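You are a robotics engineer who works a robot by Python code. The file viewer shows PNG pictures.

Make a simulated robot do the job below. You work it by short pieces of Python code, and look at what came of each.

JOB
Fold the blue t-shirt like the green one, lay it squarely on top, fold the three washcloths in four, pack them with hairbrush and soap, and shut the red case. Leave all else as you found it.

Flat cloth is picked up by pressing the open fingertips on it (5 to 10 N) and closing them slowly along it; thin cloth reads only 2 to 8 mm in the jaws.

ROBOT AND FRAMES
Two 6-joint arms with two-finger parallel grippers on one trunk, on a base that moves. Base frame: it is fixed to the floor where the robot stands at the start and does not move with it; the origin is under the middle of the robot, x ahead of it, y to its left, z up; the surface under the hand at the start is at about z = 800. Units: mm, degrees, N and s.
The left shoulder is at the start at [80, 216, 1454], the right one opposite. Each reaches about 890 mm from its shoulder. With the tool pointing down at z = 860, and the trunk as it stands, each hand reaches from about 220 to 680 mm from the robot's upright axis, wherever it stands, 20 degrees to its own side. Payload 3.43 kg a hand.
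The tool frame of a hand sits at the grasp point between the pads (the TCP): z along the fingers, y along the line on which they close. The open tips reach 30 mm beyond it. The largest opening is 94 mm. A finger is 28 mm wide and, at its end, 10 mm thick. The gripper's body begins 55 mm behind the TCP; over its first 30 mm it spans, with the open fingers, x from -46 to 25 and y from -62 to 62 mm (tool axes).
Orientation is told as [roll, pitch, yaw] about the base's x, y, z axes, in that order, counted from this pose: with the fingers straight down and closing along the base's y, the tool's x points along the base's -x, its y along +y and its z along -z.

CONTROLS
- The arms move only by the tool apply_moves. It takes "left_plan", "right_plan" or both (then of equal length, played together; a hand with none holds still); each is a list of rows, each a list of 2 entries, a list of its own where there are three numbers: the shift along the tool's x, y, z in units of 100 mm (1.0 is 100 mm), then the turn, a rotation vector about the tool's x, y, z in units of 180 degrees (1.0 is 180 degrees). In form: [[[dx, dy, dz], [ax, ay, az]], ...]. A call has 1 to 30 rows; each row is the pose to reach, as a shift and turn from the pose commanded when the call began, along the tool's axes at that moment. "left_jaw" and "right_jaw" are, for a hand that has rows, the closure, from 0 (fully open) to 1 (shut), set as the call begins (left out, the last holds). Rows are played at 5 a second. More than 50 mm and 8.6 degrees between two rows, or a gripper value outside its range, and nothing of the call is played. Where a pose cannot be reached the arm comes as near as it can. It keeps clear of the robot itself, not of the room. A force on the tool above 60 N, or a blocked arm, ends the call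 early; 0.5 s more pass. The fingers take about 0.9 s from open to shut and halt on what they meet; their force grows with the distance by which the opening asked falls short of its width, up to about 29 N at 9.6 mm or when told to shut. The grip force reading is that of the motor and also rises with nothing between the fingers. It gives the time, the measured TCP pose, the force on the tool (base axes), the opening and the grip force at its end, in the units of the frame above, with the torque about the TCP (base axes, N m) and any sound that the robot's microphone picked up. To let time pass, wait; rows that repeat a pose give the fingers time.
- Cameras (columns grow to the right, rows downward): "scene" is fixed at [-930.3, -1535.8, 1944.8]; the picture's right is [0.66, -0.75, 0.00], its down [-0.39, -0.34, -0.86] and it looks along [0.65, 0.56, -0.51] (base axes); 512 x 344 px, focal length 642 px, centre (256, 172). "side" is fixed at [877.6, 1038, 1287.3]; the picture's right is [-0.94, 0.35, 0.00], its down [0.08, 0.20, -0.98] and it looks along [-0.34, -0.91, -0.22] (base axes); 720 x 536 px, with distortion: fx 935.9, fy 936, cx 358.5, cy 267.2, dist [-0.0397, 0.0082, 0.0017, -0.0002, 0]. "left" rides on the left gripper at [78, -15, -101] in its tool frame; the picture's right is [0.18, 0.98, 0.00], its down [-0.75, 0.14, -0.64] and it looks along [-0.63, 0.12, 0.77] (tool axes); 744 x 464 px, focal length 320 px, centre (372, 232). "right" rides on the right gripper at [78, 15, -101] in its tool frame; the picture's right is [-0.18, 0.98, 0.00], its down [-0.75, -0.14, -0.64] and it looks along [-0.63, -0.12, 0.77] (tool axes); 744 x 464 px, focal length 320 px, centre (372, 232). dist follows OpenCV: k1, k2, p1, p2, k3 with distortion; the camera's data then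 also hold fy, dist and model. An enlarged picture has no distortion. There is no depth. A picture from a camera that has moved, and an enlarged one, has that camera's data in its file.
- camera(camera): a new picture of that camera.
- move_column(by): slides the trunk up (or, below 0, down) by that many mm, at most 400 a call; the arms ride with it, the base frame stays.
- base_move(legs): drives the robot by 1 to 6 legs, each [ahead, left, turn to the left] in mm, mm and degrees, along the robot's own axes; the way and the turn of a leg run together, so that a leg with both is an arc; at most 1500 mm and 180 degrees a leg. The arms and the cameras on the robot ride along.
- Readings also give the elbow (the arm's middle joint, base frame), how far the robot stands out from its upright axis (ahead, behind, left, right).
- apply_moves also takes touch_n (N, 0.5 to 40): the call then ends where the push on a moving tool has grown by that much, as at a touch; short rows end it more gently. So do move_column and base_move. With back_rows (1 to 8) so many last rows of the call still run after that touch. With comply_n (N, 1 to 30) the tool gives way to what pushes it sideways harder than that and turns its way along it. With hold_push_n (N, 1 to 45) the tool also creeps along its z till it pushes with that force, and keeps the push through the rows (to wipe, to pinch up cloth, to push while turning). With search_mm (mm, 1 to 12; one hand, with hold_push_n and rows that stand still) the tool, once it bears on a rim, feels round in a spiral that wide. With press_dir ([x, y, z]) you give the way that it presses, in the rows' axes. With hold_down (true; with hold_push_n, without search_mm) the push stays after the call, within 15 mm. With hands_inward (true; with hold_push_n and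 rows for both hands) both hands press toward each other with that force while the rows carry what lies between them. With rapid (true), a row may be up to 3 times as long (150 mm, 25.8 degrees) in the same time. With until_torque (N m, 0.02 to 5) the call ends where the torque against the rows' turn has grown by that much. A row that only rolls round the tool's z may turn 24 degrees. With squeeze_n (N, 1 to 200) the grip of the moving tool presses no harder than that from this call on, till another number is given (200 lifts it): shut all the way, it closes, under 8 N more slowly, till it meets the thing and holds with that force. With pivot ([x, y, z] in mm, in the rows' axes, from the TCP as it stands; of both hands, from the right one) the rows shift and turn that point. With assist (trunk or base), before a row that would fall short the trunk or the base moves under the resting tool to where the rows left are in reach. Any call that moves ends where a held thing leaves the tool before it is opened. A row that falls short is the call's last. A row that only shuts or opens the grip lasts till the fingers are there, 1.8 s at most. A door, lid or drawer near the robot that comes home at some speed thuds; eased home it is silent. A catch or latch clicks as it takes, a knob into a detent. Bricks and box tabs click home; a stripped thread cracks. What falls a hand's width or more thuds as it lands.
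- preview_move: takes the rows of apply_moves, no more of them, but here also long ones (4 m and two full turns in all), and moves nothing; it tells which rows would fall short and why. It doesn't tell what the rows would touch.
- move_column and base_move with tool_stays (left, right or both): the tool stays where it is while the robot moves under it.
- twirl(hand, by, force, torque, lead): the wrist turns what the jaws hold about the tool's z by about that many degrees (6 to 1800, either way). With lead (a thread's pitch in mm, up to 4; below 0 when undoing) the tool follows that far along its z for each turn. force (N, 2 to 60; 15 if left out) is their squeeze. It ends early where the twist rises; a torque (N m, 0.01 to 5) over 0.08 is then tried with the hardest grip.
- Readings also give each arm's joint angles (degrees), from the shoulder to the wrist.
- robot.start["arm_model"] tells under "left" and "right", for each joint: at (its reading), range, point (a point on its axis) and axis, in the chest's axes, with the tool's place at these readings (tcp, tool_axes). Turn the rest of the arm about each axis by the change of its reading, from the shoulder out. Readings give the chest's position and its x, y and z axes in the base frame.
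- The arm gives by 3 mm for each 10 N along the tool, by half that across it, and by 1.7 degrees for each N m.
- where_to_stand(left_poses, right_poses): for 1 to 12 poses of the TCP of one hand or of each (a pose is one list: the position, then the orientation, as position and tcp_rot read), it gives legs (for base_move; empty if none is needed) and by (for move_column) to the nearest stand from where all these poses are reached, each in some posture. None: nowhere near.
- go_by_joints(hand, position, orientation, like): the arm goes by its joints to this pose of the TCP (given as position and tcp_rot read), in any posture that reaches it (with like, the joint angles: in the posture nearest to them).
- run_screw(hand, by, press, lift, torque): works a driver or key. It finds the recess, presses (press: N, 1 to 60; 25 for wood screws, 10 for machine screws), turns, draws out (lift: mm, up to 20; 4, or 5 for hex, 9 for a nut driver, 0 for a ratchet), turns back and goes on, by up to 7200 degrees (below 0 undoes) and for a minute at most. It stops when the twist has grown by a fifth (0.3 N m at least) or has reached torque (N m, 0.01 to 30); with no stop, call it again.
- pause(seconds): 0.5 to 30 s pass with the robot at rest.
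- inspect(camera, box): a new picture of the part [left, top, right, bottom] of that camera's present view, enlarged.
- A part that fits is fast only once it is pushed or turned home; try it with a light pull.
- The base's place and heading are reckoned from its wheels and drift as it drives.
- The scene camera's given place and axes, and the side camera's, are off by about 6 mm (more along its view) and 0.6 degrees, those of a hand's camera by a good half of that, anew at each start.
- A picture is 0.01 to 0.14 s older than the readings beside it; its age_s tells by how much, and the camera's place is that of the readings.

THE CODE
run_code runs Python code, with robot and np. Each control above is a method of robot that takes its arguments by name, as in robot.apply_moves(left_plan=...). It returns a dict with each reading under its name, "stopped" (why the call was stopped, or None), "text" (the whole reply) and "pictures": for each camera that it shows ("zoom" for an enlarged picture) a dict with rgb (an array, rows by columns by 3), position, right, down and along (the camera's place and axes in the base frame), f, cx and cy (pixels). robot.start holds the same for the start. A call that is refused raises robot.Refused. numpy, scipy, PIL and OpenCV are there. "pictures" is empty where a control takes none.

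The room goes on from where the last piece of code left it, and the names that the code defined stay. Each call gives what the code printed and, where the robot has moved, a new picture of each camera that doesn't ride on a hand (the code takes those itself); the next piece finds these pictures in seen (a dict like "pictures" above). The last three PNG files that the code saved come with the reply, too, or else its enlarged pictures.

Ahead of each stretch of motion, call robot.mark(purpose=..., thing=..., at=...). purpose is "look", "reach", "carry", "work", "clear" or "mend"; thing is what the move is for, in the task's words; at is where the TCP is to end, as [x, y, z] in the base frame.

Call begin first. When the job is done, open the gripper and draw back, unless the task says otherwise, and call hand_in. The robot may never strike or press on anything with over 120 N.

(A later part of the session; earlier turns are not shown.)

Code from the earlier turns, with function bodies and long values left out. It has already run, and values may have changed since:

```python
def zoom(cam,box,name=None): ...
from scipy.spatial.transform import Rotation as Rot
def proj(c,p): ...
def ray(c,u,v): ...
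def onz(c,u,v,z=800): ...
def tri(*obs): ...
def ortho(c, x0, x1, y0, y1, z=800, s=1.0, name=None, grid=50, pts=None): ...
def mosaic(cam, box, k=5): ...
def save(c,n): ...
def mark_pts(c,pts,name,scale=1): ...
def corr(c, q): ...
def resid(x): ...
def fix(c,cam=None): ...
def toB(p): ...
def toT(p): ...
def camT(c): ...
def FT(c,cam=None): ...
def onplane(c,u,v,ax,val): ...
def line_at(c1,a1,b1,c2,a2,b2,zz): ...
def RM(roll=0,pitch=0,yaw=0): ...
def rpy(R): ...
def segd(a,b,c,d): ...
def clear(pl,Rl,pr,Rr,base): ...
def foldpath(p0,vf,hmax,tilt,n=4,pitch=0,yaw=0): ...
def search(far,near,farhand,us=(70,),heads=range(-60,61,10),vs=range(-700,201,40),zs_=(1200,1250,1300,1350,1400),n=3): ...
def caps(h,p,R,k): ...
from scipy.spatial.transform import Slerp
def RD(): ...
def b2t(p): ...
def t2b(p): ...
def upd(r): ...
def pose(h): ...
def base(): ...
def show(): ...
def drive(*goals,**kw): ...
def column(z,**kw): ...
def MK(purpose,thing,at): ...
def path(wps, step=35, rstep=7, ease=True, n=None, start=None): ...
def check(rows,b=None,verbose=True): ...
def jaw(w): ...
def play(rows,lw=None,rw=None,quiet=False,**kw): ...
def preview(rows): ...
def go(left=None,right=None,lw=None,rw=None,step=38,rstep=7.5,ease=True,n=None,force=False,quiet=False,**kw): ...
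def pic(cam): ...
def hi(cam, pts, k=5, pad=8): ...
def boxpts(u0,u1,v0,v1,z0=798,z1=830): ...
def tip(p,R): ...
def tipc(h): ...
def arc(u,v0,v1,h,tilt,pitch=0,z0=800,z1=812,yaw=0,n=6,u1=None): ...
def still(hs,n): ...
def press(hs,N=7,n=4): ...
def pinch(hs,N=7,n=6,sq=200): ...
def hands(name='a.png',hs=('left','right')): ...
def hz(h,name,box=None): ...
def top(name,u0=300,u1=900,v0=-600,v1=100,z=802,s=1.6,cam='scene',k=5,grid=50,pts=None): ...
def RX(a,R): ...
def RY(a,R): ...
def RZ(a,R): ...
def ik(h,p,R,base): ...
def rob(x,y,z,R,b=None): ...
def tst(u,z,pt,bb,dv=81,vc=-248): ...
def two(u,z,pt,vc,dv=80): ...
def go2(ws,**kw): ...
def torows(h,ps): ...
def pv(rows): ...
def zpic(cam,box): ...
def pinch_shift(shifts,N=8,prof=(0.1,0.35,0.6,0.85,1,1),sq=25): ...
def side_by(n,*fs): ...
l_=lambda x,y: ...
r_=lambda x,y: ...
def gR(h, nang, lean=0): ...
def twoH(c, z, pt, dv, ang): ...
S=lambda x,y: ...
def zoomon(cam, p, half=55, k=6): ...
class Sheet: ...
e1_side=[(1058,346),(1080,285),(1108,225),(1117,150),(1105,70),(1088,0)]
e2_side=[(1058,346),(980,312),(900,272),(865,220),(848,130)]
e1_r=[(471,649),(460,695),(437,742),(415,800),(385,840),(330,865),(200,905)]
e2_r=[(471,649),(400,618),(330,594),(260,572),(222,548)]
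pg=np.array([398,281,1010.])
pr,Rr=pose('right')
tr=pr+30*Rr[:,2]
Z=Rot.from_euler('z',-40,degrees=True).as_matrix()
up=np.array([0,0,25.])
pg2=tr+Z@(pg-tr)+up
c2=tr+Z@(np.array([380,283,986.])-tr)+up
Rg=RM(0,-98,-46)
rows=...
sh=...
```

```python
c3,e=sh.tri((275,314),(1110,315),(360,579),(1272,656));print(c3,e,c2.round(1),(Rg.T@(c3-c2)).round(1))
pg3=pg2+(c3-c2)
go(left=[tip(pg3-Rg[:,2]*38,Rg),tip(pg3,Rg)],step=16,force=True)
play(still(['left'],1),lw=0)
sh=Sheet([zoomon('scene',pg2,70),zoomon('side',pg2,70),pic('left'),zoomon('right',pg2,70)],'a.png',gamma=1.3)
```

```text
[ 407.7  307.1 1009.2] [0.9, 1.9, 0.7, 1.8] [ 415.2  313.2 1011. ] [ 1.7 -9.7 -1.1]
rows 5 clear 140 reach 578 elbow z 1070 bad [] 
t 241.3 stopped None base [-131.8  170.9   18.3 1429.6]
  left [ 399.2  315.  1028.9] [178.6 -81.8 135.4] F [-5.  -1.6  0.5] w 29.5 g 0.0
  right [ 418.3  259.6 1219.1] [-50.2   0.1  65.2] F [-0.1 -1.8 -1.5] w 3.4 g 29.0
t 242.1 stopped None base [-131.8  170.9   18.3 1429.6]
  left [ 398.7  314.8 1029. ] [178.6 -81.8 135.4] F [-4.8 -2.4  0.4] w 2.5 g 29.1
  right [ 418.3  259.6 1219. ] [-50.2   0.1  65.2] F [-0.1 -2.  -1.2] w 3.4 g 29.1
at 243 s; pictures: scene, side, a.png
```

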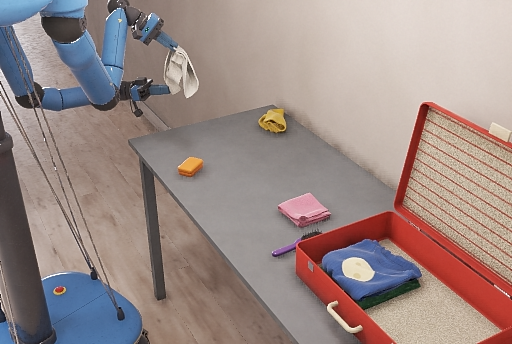

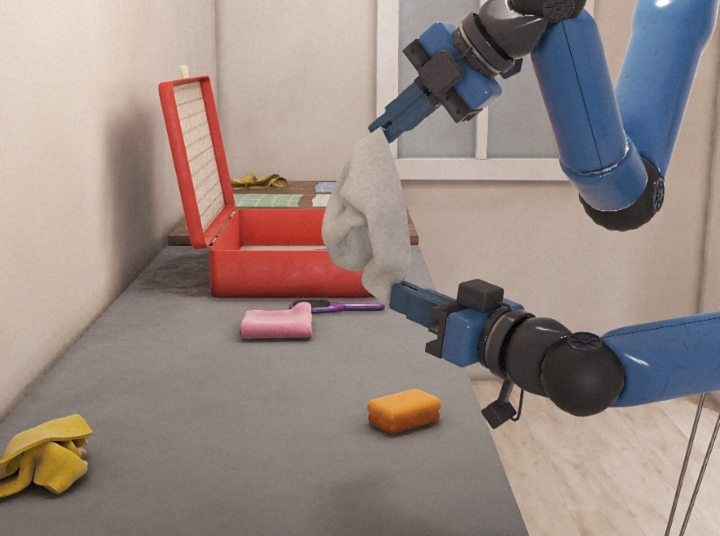

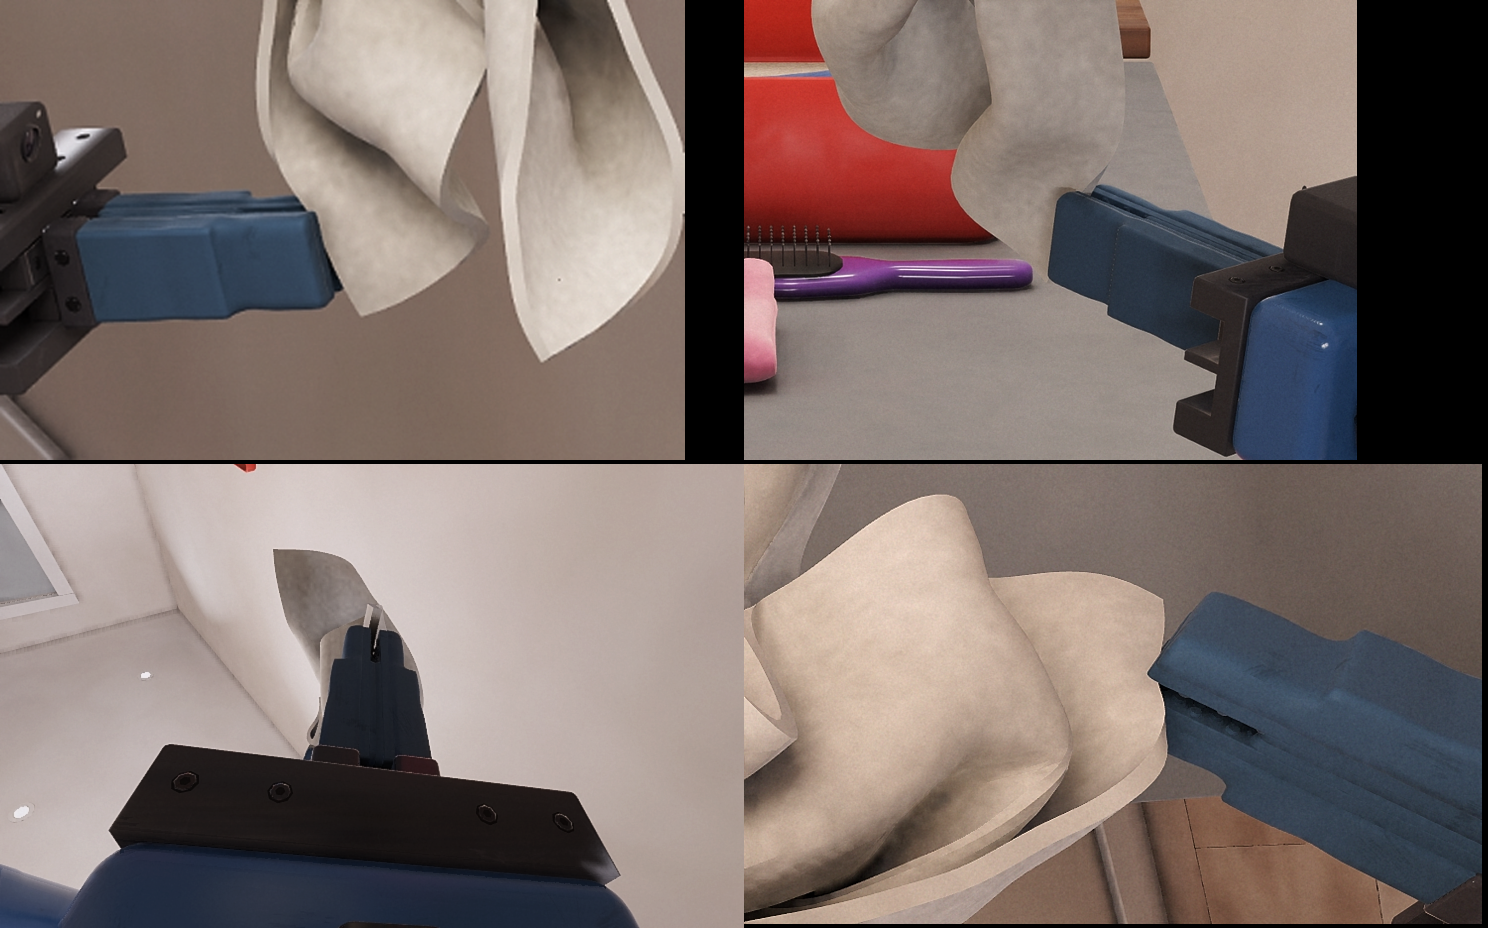

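```python
MK('mend','white washcloth',pg3-Rg[:,2]*70)
go(left=[tip(pg3-Rg[:,2]*2,Rg),tip(pg3-Rg[:,2]*42,Rg)],lw=56,step=12,force=True)
sh=Sheet([zoomon('scene',pg2,70),zoomon('side',pg2,70),zpic('left',[260,60,480,197]),zoomon('right',pg2,70)],'a.png',gamma=1.0)
```

```text
rows 5 clear 142 reach 577 elbow z 1069 bad [] 
t 244.0 stopped None base [-131.8  170.9   18.3 1429.6]
  left [ 370.9  345.5 1023.2] [-177.5  -82.1  131.5] F [-3.4 -3.  -0.2] w 55.9 g 0.2
  right [ 418.3  259.5 1219. ] [-50.2   0.1  65.2] F [-0.1 -2.  -1.5] w 3.4 g 29.1
at 246 s; pictures: scene, side, a.png
```

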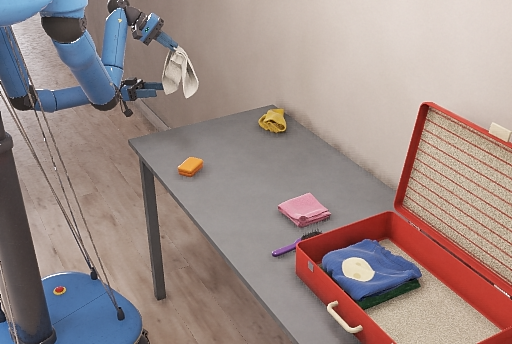

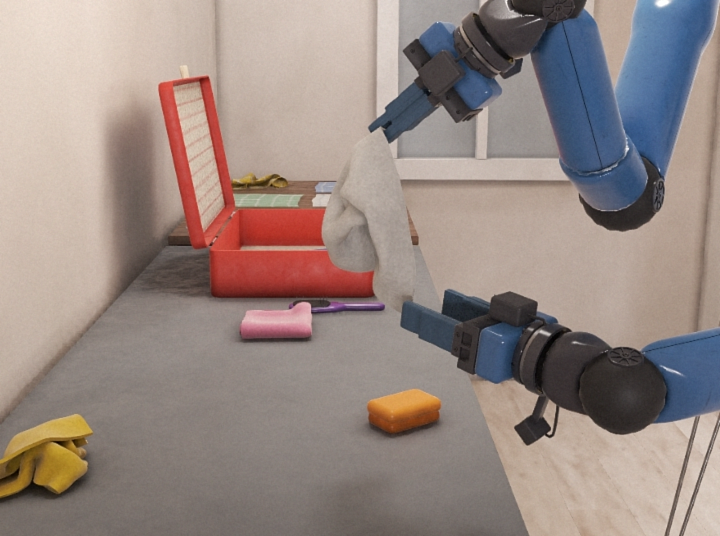

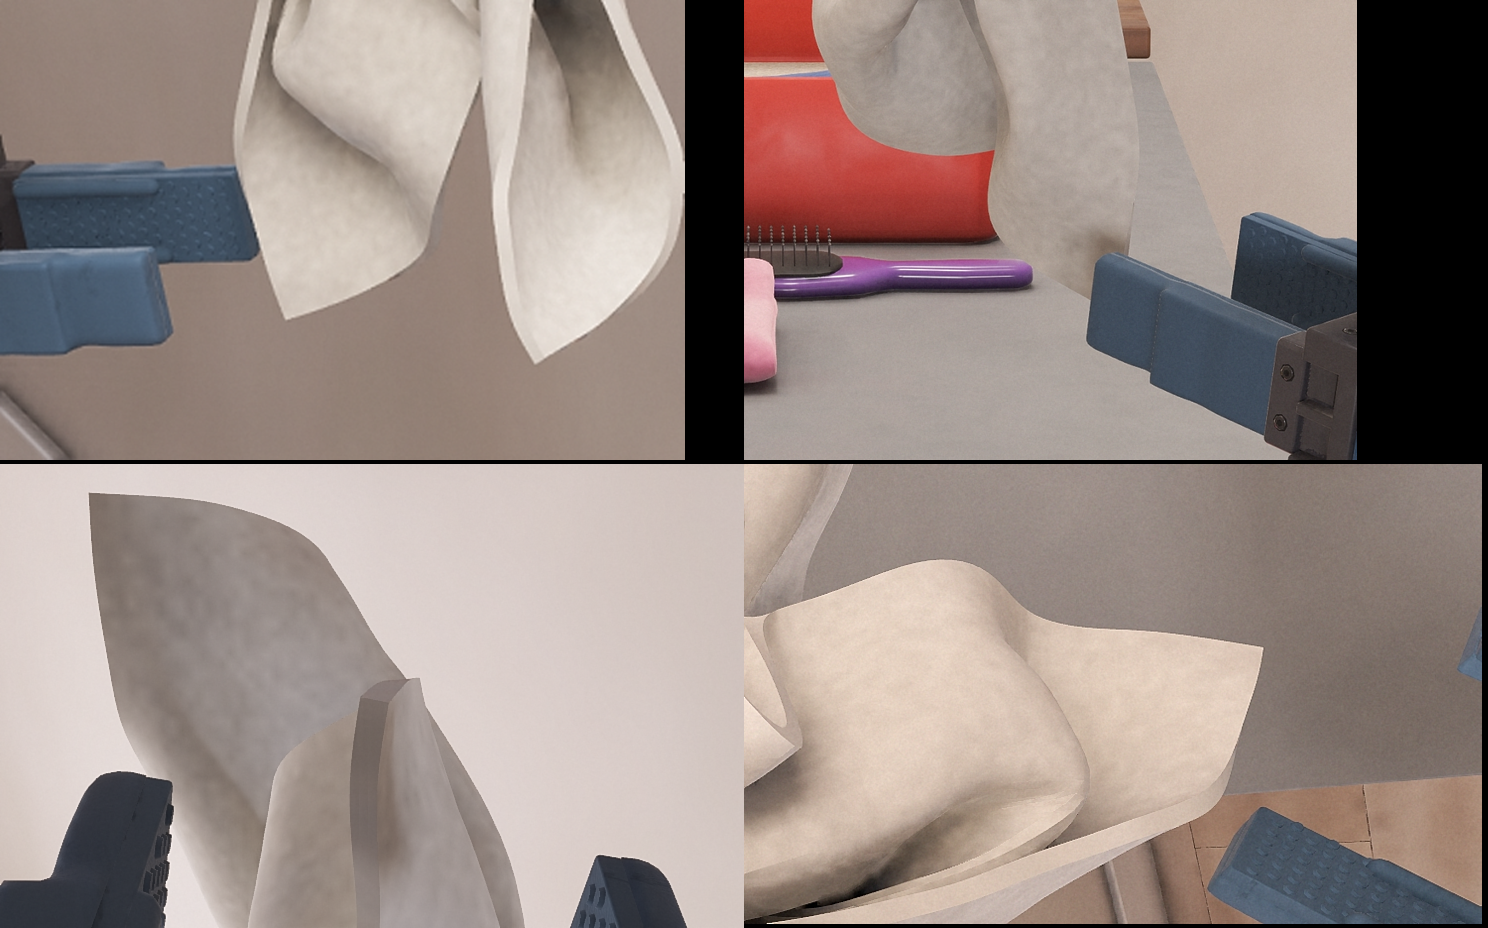

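```python
MK('reach','white washcloth',pg3-Rg[:,2]*28)
go(left=[tip(pg3+Rg[:,2]*4+Rg[:,1]*3+Rg[:,0]*2,Rg)],step=14,force=True,quiet=True)
a=zoomon('scene',pg2,70)
play(still(['left'],1),lw=0,squeeze_n=28)
sh=Sheet([a,zoomon('scene',pg2,70),zpic('left',[260,80,480,217]),zoomon('right',pg2,70)],'a.png',gamma=1.0)
```

```text
t 249.2 stopped None base [-131.8  170.9   18.3 1429.6]
  left [ 404.9  314.5 1027.8] [179.1 -81.9 134.9] F [-3.7 -2.7  1.5] w 6.5 g 29.6
  right [ 418.4  259.5 1219. ] [-50.2   0.1  65.2] F [-0.4 -1.9 -1.6] w 3.4 g 28.9
at 250 s; pictures: scene, side, a.png
```

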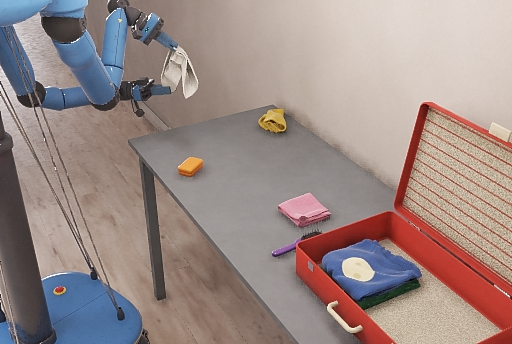

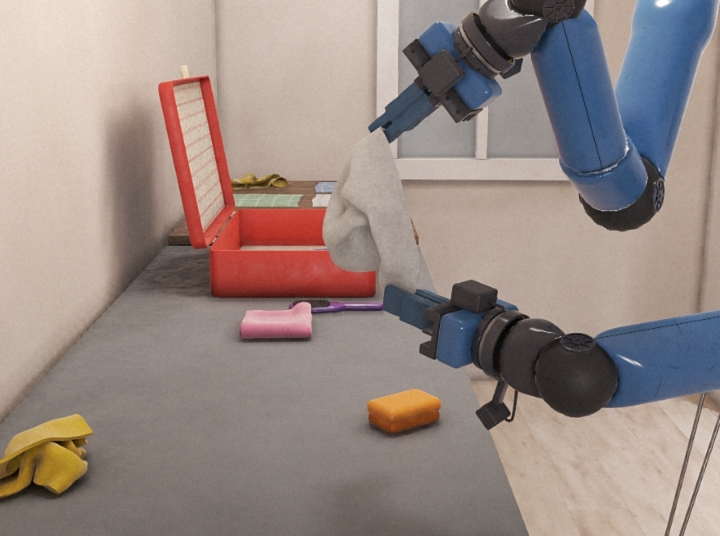

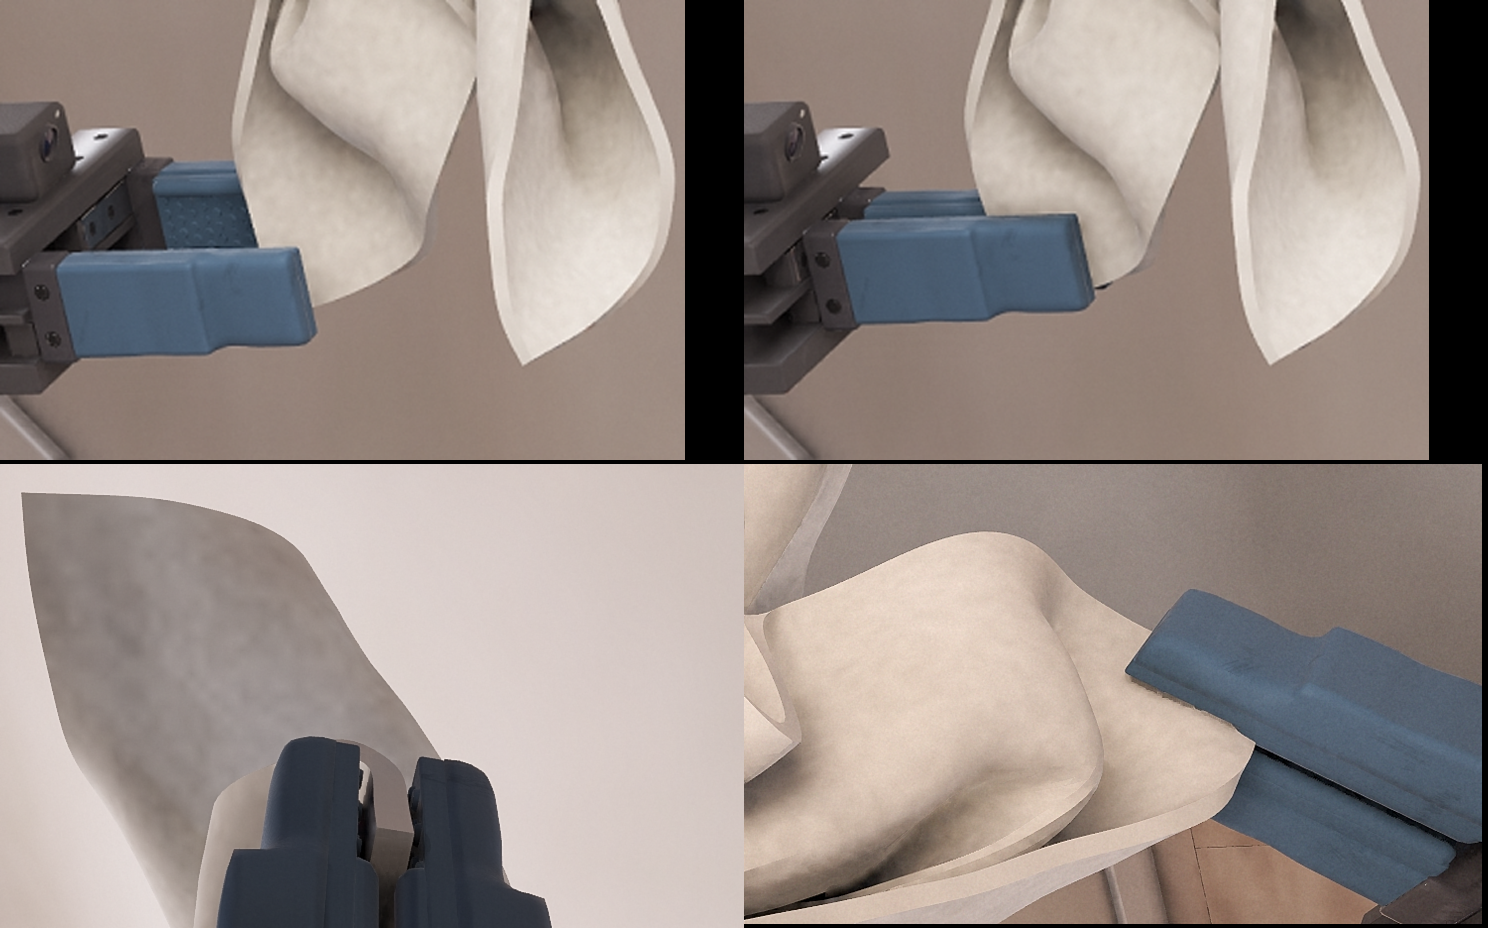

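```python
MK('work','white washcloth',[400,350,1190])
e=twoH((450,260),1170,-50,102,18)
mid=twoH((440,262),1170,-50,60,0)
rows=path({'left':[tip([415,350,1075],Slerp([0,1],Rot.from_matrix([pose('left')[1],e[0][1]]))(0.5).as_matrix()),e[0]],'right':[tip([460,200,1190],gR('right',-3,50)),e[1]]},step=25)
check(rows)
if pv(rows):
    play(rows)
    sh=Sheet([zoomon('scene',[450,260,1060],190),zoomon('side',[450,260,1060],190),pic('left'),pic('right')],'a.png',gamma=1.2)
```

```text
rows 16 clear 114 reach 572 elbow z 1069 bad [] 
every row is in reach
t 254.6 stopped None base [-131.8  170.9   18.3 1429.6]
  left [ 396.7  349.4 1189.5] [ 49.9   0.2 -72.2] F [-0.3 -1.9 -2.4] w 6.0 g 28.8
  right [ 458.9  155.7 1189. ] [-50.2  -0.1 107.8] F [-0.8  1.6 -2.3] w 3.4 g 29.2
at 256 s; pictures: scene, side, a.png
```

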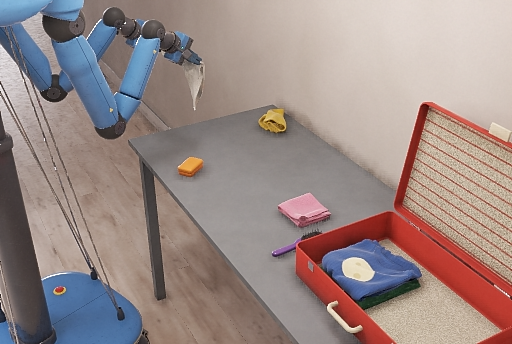

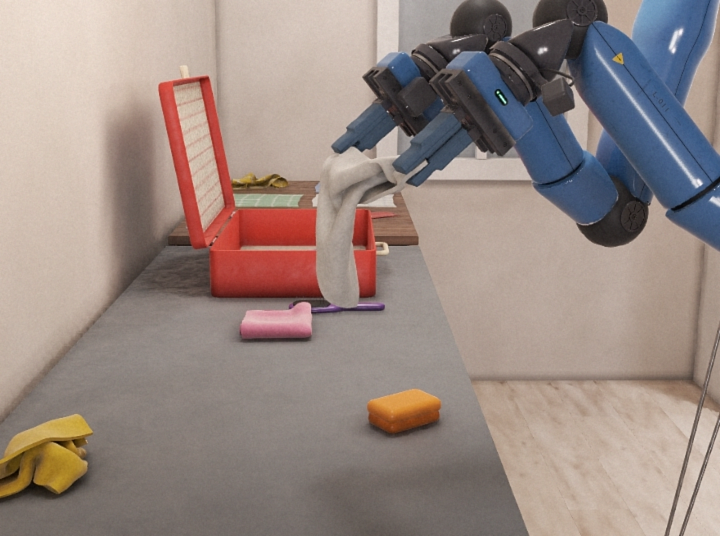

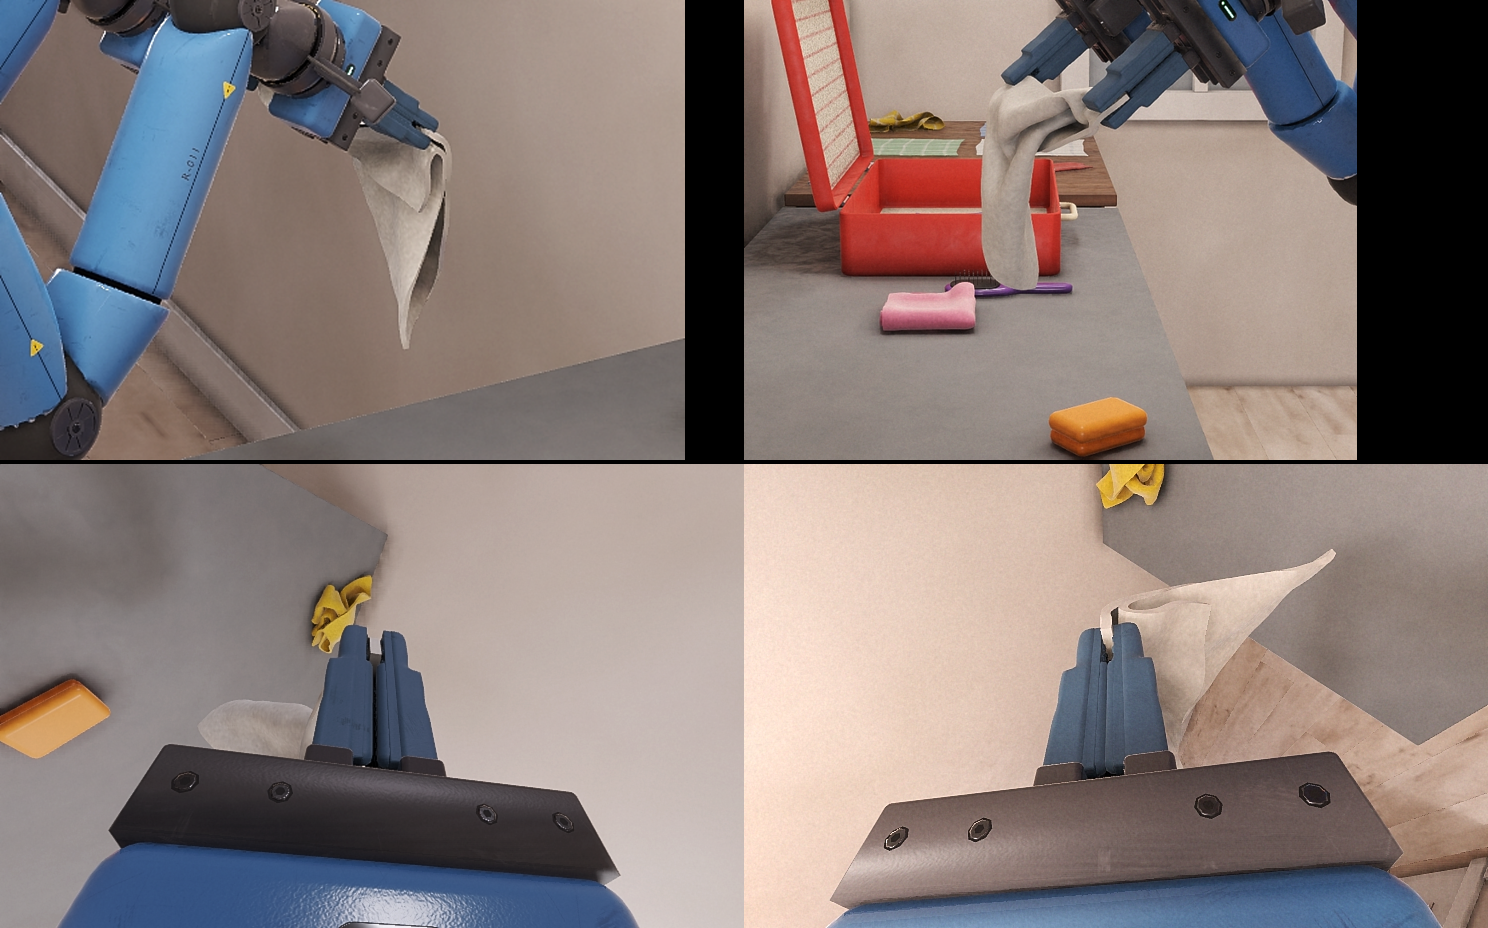

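```python
MK('mend','white washcloth',[437,280,1030])
Rq=RM(0,-92,100)
Rr=pose('right')[1];sl=Slerp([0,1],Rot.from_matrix([Rr,Rq]))
rows=path({'left':[tip([418,358,1200],gR('left',18,53)),tip([418,358,1225],gR('left',18,55))],'right':[tip([470,225,1085],sl(0.5).as_matrix()),tip([438,305,1034],Rq)]},step=25)
check(rows);print([ik('right',*r,base())['q'].tolist() for r in rows['right'][::3]])
if pv(rows):
    play(rows)
    play(still(['right'],2),rw=60)
    sh=Sheet([zoomon('scene',[430,330,1060],200),zoomon('side',[430,330,1060],200),pic('left'),pic('right')],'a.png',gamma=1.2)
```

```text
rows 16 clear 119 reach 623 elbow z 1081 bad [] 
[[2.0, 11.0, 133.0, 1.0, -95.0, 87.0], [-6.0, 11.0, 125.0, 24.0, -93.0, 83.0], [-11.0, 11.0, 114.0, 43.0, -90.0, 83.0], [-13.0, 13.0, 99.0, 62.0, -88.0, 85.0], [-11.0, 16.0, 81.0, 78.0, -88.0, 91.0], [-8.0, 21.0, 61.0, 92.0, -90.0, 98.0]]
every row is in reach
t 260.2 stopped None base [-131.8  170.9   18.3 1429.6]
  left [ 395.4  350.9 1240. ] [ 55.2   0.1 -71.8] F [ 1.2 -2.5 -9.5] w 6.1 g 28.7
  right [ 443.2  276.1 1035.5] [-174.8  -87.4  -85.3] F [0.9 3.4 8.4] w 2.7 g 29.2
t 262.1 stopped None base [-131.8  170.9   18.3 1429.6]
  left [ 394.5  351.1 1242. ] [ 55.3  -0.2 -71.8] F [-1.  -0.2 -1. ] w 6.0 g 29.1
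  right [ 443.1  276.1 1035.8] [-170.4  -87.5  -89.6] F [1.8 2.6 0.3] w 59.5 g 0.1
at 264 s; pictures: scene, side, a.png
```

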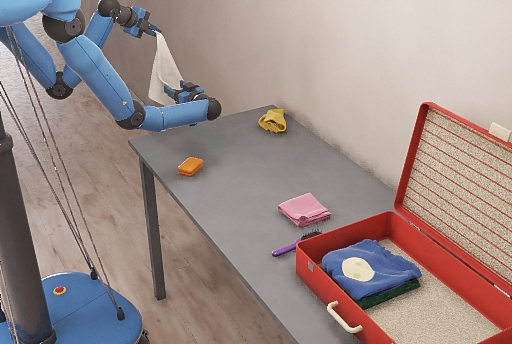

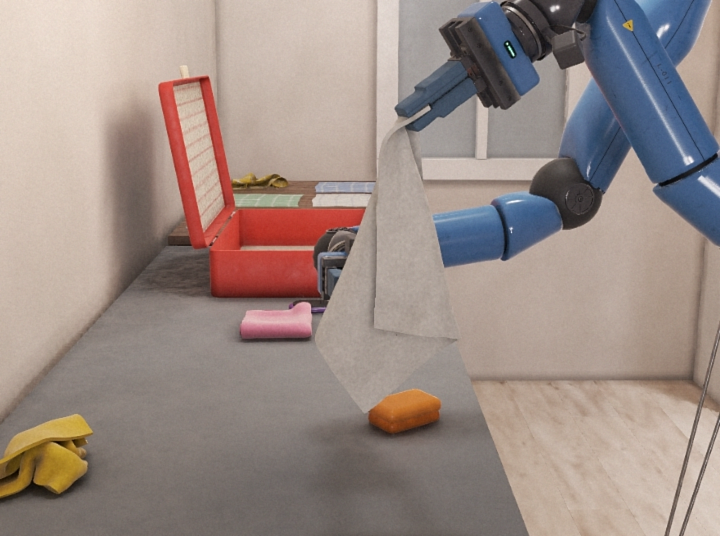

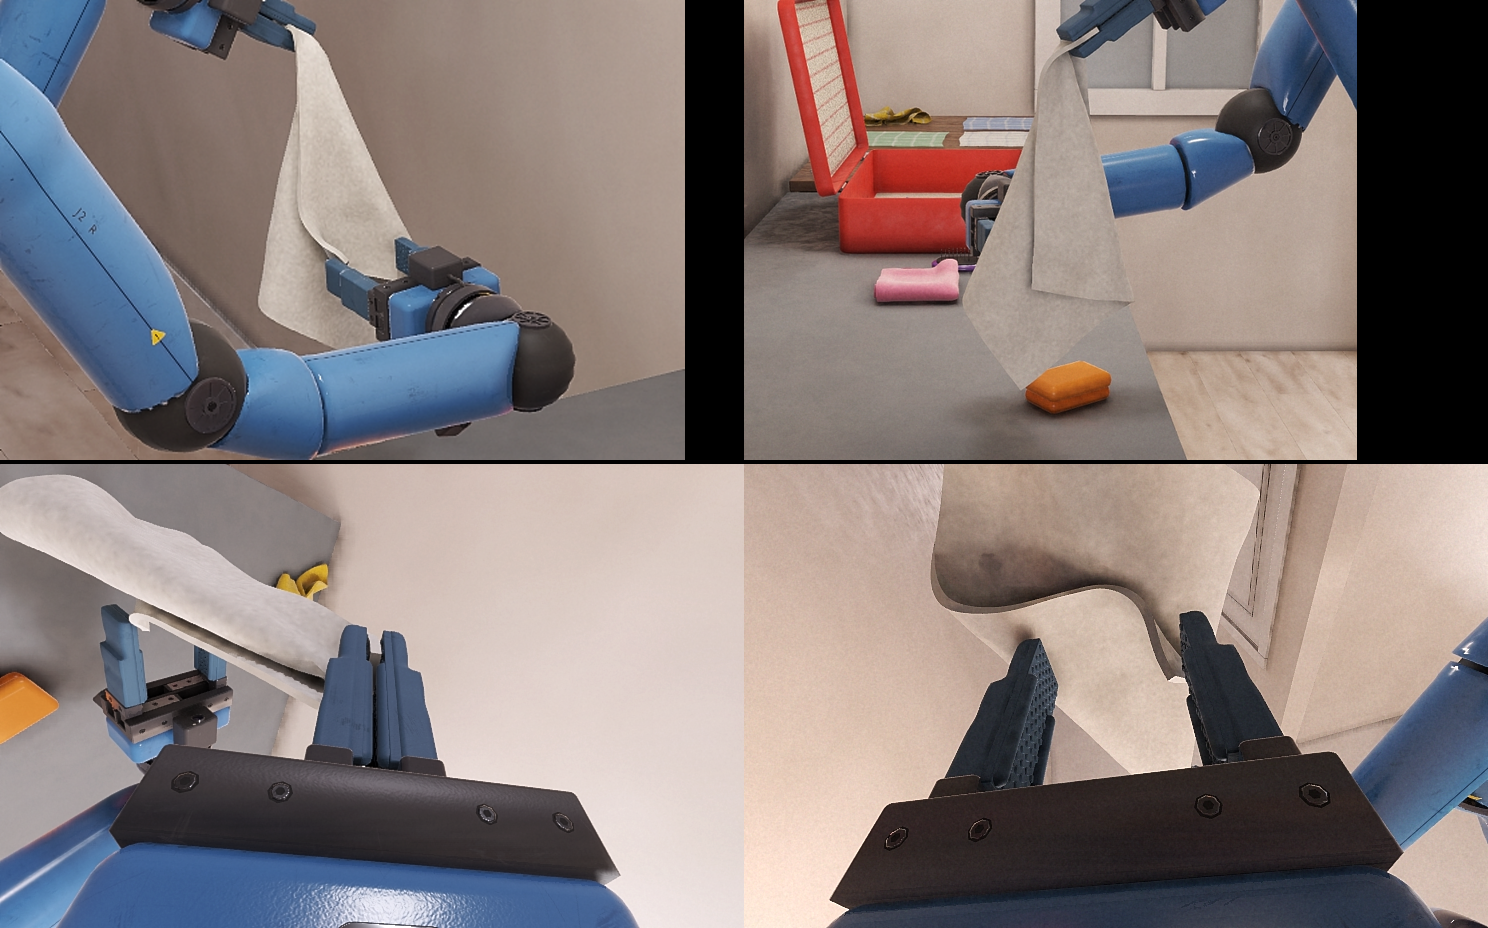

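```python
show()
import inspect as _ins
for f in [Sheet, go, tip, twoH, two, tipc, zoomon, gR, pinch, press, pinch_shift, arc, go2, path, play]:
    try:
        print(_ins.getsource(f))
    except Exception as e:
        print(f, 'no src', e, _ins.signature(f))
```

```text
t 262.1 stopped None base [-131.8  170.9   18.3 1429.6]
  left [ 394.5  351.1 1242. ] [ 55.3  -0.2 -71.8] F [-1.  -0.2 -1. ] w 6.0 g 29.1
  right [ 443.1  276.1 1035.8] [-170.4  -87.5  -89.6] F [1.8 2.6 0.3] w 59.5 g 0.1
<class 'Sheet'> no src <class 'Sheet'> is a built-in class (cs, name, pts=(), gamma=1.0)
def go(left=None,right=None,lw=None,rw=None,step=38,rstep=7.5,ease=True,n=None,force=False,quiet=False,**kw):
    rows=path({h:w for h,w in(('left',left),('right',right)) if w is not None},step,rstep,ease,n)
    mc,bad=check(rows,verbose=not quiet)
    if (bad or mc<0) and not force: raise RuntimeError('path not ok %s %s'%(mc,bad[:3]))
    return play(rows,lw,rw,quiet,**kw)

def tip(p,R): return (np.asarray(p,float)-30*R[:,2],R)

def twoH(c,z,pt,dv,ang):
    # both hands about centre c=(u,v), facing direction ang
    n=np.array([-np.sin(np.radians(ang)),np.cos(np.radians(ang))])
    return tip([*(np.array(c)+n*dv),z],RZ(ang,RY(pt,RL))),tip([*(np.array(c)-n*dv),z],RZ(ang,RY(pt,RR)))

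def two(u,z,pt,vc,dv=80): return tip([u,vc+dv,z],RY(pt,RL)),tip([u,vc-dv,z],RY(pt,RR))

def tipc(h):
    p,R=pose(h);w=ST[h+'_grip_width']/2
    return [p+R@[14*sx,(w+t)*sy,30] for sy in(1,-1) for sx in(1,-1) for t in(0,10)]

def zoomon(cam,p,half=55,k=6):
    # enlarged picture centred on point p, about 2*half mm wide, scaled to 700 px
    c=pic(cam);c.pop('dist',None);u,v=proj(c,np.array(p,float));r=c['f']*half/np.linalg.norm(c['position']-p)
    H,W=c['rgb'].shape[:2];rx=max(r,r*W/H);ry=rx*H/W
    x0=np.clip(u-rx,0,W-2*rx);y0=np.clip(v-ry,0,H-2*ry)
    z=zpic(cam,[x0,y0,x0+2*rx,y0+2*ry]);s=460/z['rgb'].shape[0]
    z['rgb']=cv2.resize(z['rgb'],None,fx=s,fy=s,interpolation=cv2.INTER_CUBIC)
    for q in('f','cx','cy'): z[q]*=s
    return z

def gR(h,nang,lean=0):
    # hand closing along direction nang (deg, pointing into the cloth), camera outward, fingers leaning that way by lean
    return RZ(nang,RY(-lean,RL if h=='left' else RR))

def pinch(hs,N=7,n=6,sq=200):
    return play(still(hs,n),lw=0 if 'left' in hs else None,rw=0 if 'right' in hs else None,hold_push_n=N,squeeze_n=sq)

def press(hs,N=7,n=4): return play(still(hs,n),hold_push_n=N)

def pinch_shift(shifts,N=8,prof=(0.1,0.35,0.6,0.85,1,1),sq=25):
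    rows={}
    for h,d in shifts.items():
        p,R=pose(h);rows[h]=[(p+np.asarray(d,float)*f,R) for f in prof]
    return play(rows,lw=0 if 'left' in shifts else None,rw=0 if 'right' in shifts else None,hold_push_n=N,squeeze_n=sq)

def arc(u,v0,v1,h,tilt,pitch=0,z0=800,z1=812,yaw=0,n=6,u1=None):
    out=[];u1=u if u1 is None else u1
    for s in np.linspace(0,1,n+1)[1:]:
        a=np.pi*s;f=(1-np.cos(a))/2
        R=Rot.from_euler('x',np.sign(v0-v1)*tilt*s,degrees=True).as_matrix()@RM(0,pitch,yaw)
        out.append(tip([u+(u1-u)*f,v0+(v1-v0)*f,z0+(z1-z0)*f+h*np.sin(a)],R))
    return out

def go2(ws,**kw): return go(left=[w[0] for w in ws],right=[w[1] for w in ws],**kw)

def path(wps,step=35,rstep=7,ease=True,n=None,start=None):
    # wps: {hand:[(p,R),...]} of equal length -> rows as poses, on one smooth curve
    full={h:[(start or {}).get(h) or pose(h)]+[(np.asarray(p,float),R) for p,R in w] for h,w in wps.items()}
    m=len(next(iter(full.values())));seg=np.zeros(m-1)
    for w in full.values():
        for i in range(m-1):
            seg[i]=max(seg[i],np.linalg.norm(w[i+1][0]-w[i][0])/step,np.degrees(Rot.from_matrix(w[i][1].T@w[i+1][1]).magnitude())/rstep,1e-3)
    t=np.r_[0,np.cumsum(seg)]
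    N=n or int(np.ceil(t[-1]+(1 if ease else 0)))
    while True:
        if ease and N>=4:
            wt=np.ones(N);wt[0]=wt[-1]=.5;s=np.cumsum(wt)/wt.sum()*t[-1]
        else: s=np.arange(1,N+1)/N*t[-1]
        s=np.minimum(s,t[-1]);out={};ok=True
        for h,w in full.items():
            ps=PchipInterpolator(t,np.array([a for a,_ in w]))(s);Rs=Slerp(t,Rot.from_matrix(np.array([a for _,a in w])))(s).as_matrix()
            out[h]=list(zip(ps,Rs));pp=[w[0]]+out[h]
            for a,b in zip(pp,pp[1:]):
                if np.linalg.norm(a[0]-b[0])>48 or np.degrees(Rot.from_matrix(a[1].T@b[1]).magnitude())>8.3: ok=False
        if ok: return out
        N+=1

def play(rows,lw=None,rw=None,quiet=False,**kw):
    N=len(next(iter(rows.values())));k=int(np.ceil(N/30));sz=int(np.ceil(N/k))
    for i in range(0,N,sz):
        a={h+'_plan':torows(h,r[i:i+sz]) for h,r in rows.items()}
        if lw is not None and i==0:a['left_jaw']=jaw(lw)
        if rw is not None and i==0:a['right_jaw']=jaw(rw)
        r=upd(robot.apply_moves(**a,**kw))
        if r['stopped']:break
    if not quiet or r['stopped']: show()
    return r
at 264 s; pictures: none, as the robot has not moved
```

```python
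P=np.array([432,305,1035.])
cs=[zoomon('scene',P,70),zoomon('side',P,70),pic('right'),pic('left')]
sh=Sheet(cs,'s1.png',pts=tipc('right'))
```

```text
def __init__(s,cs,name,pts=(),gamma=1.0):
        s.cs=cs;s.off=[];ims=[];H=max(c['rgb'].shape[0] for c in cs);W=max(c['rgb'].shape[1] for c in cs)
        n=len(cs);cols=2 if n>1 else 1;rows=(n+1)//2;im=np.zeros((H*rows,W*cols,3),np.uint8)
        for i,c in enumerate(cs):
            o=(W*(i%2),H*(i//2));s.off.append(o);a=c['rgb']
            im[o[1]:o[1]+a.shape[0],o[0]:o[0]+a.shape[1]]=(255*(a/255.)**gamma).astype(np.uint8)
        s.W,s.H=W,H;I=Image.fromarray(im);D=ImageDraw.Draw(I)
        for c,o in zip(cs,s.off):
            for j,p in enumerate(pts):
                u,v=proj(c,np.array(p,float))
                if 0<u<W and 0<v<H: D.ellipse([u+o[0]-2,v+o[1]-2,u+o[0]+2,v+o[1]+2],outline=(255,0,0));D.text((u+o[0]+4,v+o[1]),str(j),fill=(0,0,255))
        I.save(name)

at 264 s; pictures: s1.png
```

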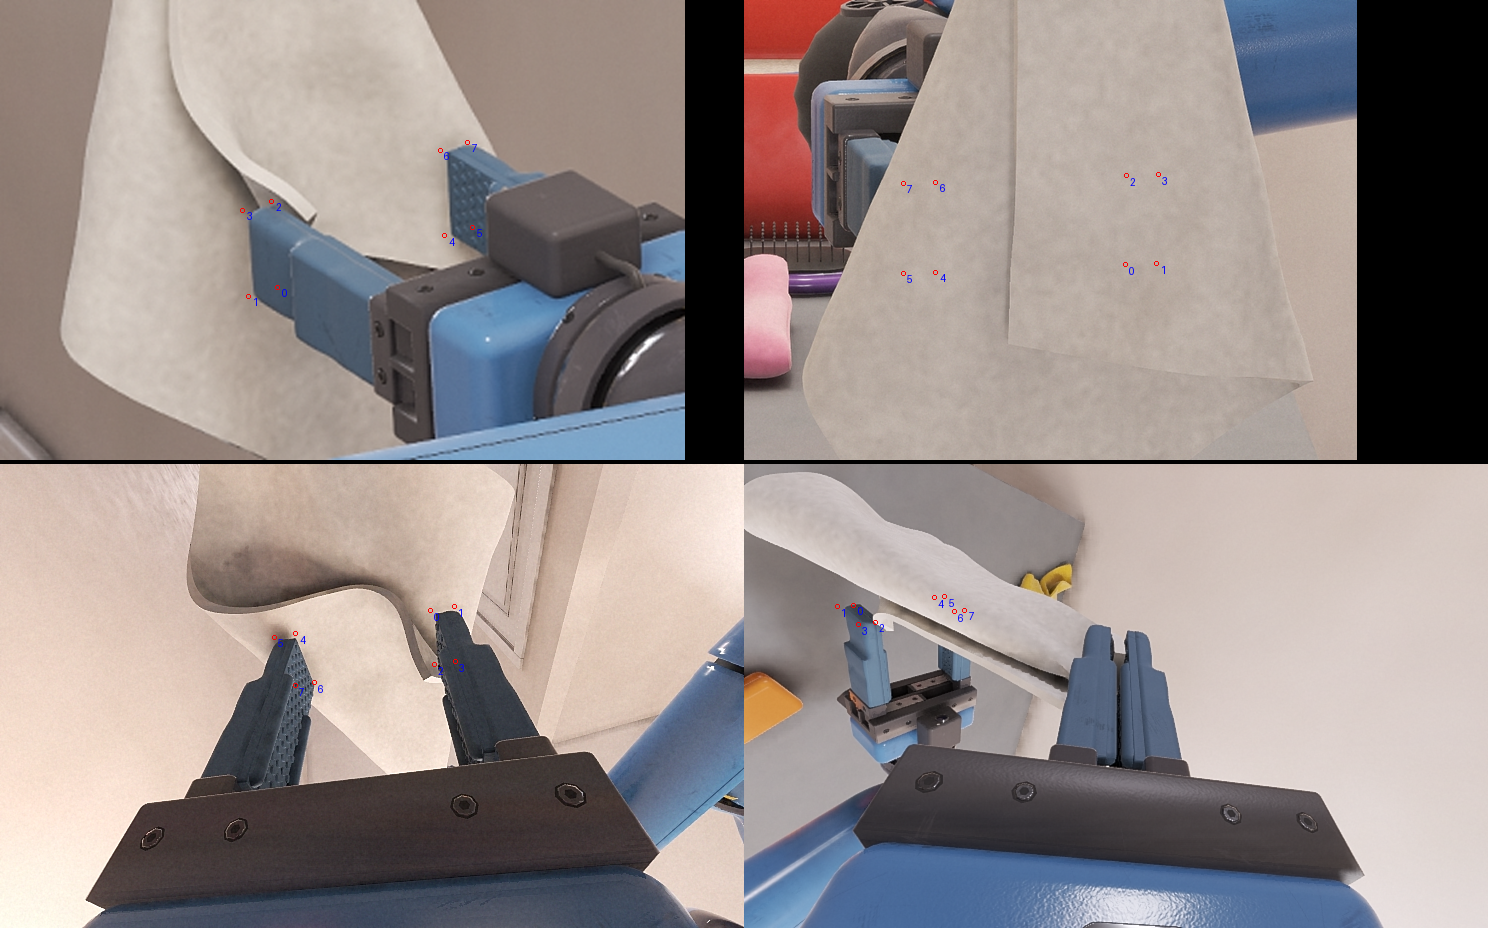

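```python
P=robot.start['pictures'];print(list(P))
print(sh.tri((314,220),(428,680),(892,628)))
print(sh.tri((314,220),(428,680)))
print(sh.tri((314,220),(892,628)))
print(np.round(tipc('right'),1))
print(np.round(pose('right')[1],2))
zr=zpic('right',[300,100,540,250]);zl=zpic('left',[60,100,300,250]);zs=zoomon('scene',[420,300,1040],40)
sh2=Sheet([zr,zl,zs],'s2.png',pts=tipc('right'))
```

```text
['scene', 'right', 'left', 'side']
(array([ 418. ,  291.5, 1048.2]), [2.2, 4.1, 4.4])
(array([ 416. ,  286.7, 1047.8]), [0.4, 0.4])
(array([ 420.7,  293.9, 1045.7]), [1.8, 1.8])
[[ 408.6  301.  1022.9]
 [ 398.7  299.3 1022.8]
 [ 408.6  299.8 1050.9]
 [ 398.7  298.1 1050.8]
 [ 467.2  311.4 1023.3]
 [ 477.   313.1 1023.4]
 [ 467.2  310.1 1051.3]
 [ 477.   311.9 1051.4]]
[[-0.   -0.98 -0.17]
 [ 0.04 -0.17  0.98]
 [-1.   -0.01  0.04]]
at 264 s; pictures: s2.png
```

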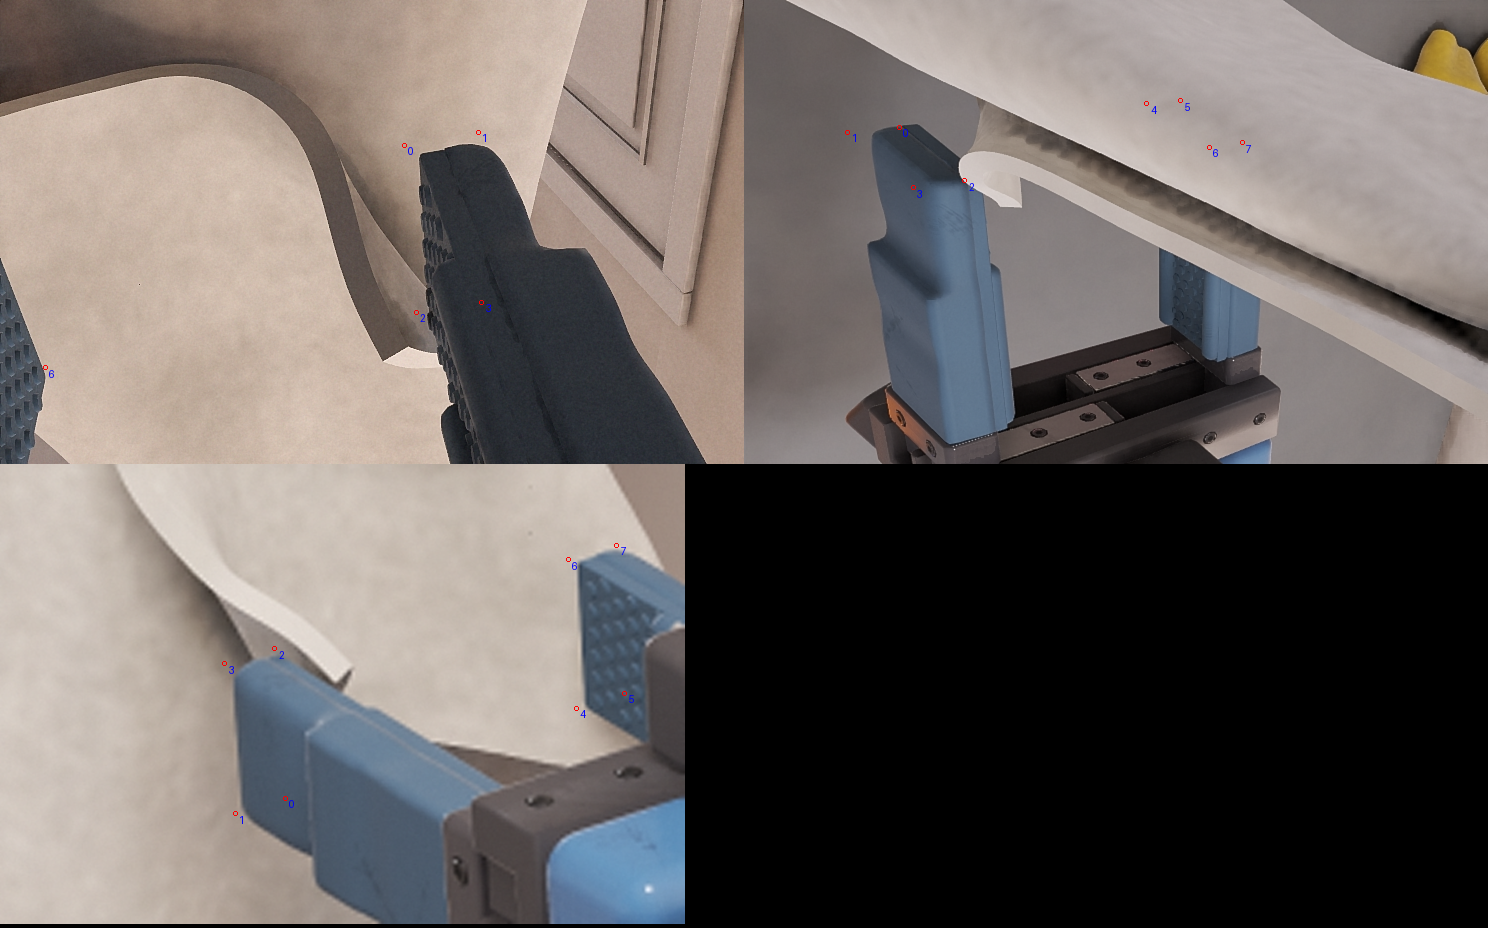

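```python
def epi(sh,q,poly):
    # point q in one view against a polyline in another
    best=None
    poly=np.array(poly,float)
    for a,b in zip(poly,poly[1:]):
        for t in np.linspace(0,1,15):
            p,e=sh.tri(q,tuple(a+(b-a)*t))
            if best is None or sum(e)<best[0]: best=(sum(e),p,(a+(b-a)*t).round())
    return best
low=[(385,358),(345,260),(320,170),(290,115),(240,82),(180,76),(100,92),(0,116)]
for q in [(445,742),(500,752),(565,767)]: print(q,epi(sh2,q,low))
upl=[(1020,205),(975,185),(962,168),(985,158),(1050,185),(1200,265),(1400,365)]
for q in [(348,678),(300,640),(260,610),(220,582),(170,535),(125,470)]: print(q,epi(sh2,q,upl))
low1=[(428,680),(412,640),(400,605),(370,587),(330,592),(280,605),(230,611),(195,600),(188,570),(195,500)]
for q in [(345,255),(390,261),(430,268)]: print(q,epi(sh,q,low1))
```

```text
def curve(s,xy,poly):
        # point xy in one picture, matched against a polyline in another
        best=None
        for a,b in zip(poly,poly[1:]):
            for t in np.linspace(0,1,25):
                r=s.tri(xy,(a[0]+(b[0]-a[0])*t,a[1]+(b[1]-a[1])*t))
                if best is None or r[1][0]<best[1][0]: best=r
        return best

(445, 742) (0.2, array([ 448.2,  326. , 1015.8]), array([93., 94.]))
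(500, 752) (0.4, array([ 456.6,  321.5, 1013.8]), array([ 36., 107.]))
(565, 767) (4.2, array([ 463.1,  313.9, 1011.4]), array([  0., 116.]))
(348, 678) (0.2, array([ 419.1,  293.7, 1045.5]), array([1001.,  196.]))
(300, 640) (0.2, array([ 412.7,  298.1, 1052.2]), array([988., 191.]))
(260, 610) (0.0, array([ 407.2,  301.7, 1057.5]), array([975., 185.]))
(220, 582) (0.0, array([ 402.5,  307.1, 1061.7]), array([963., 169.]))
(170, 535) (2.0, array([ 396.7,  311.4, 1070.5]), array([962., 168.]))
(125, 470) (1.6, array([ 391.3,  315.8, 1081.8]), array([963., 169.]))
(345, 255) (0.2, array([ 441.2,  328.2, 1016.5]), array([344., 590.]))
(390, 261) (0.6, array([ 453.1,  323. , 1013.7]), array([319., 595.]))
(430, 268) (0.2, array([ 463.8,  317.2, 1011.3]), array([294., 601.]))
at 264 s; pictures: none, as the robot has not moved
```

```python
Rg=RM(0,-66,100)
MK('reach','white washcloth',tip([411,320,1046],Rg)[0])
go(right=[tip([416,305,1046],RM(0,-78,100)),tip([411,320,1046],Rg)],step=16,rstep=6)
cs=[zoomon('scene',[411,310,1046],50),zpic('right',[250,70,530,245]),zpic('left',[40,80,320,255])]
sh=Sheet(cs,'s1.png',pts=tipc('right'))
```

```text
rows 6 clear 131 reach 610 elbow z 1090 bad [] 
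t 265.2 stopped None base [-131.8  170.9   18.3 1429.6]
  left [ 394.4  351.2 1241.6] [ 55.3  -0.2 -71.8] F [-1.  -0.2 -1. ] w 6.0 g 28.9
  right [ 416.   293.1 1055.5] [  1.4 -65.5  98.5] F [ 0.9  0.7 -0.9] w 59.5 g 0.0
at 266 s; pictures: scene, side, s1.png
```

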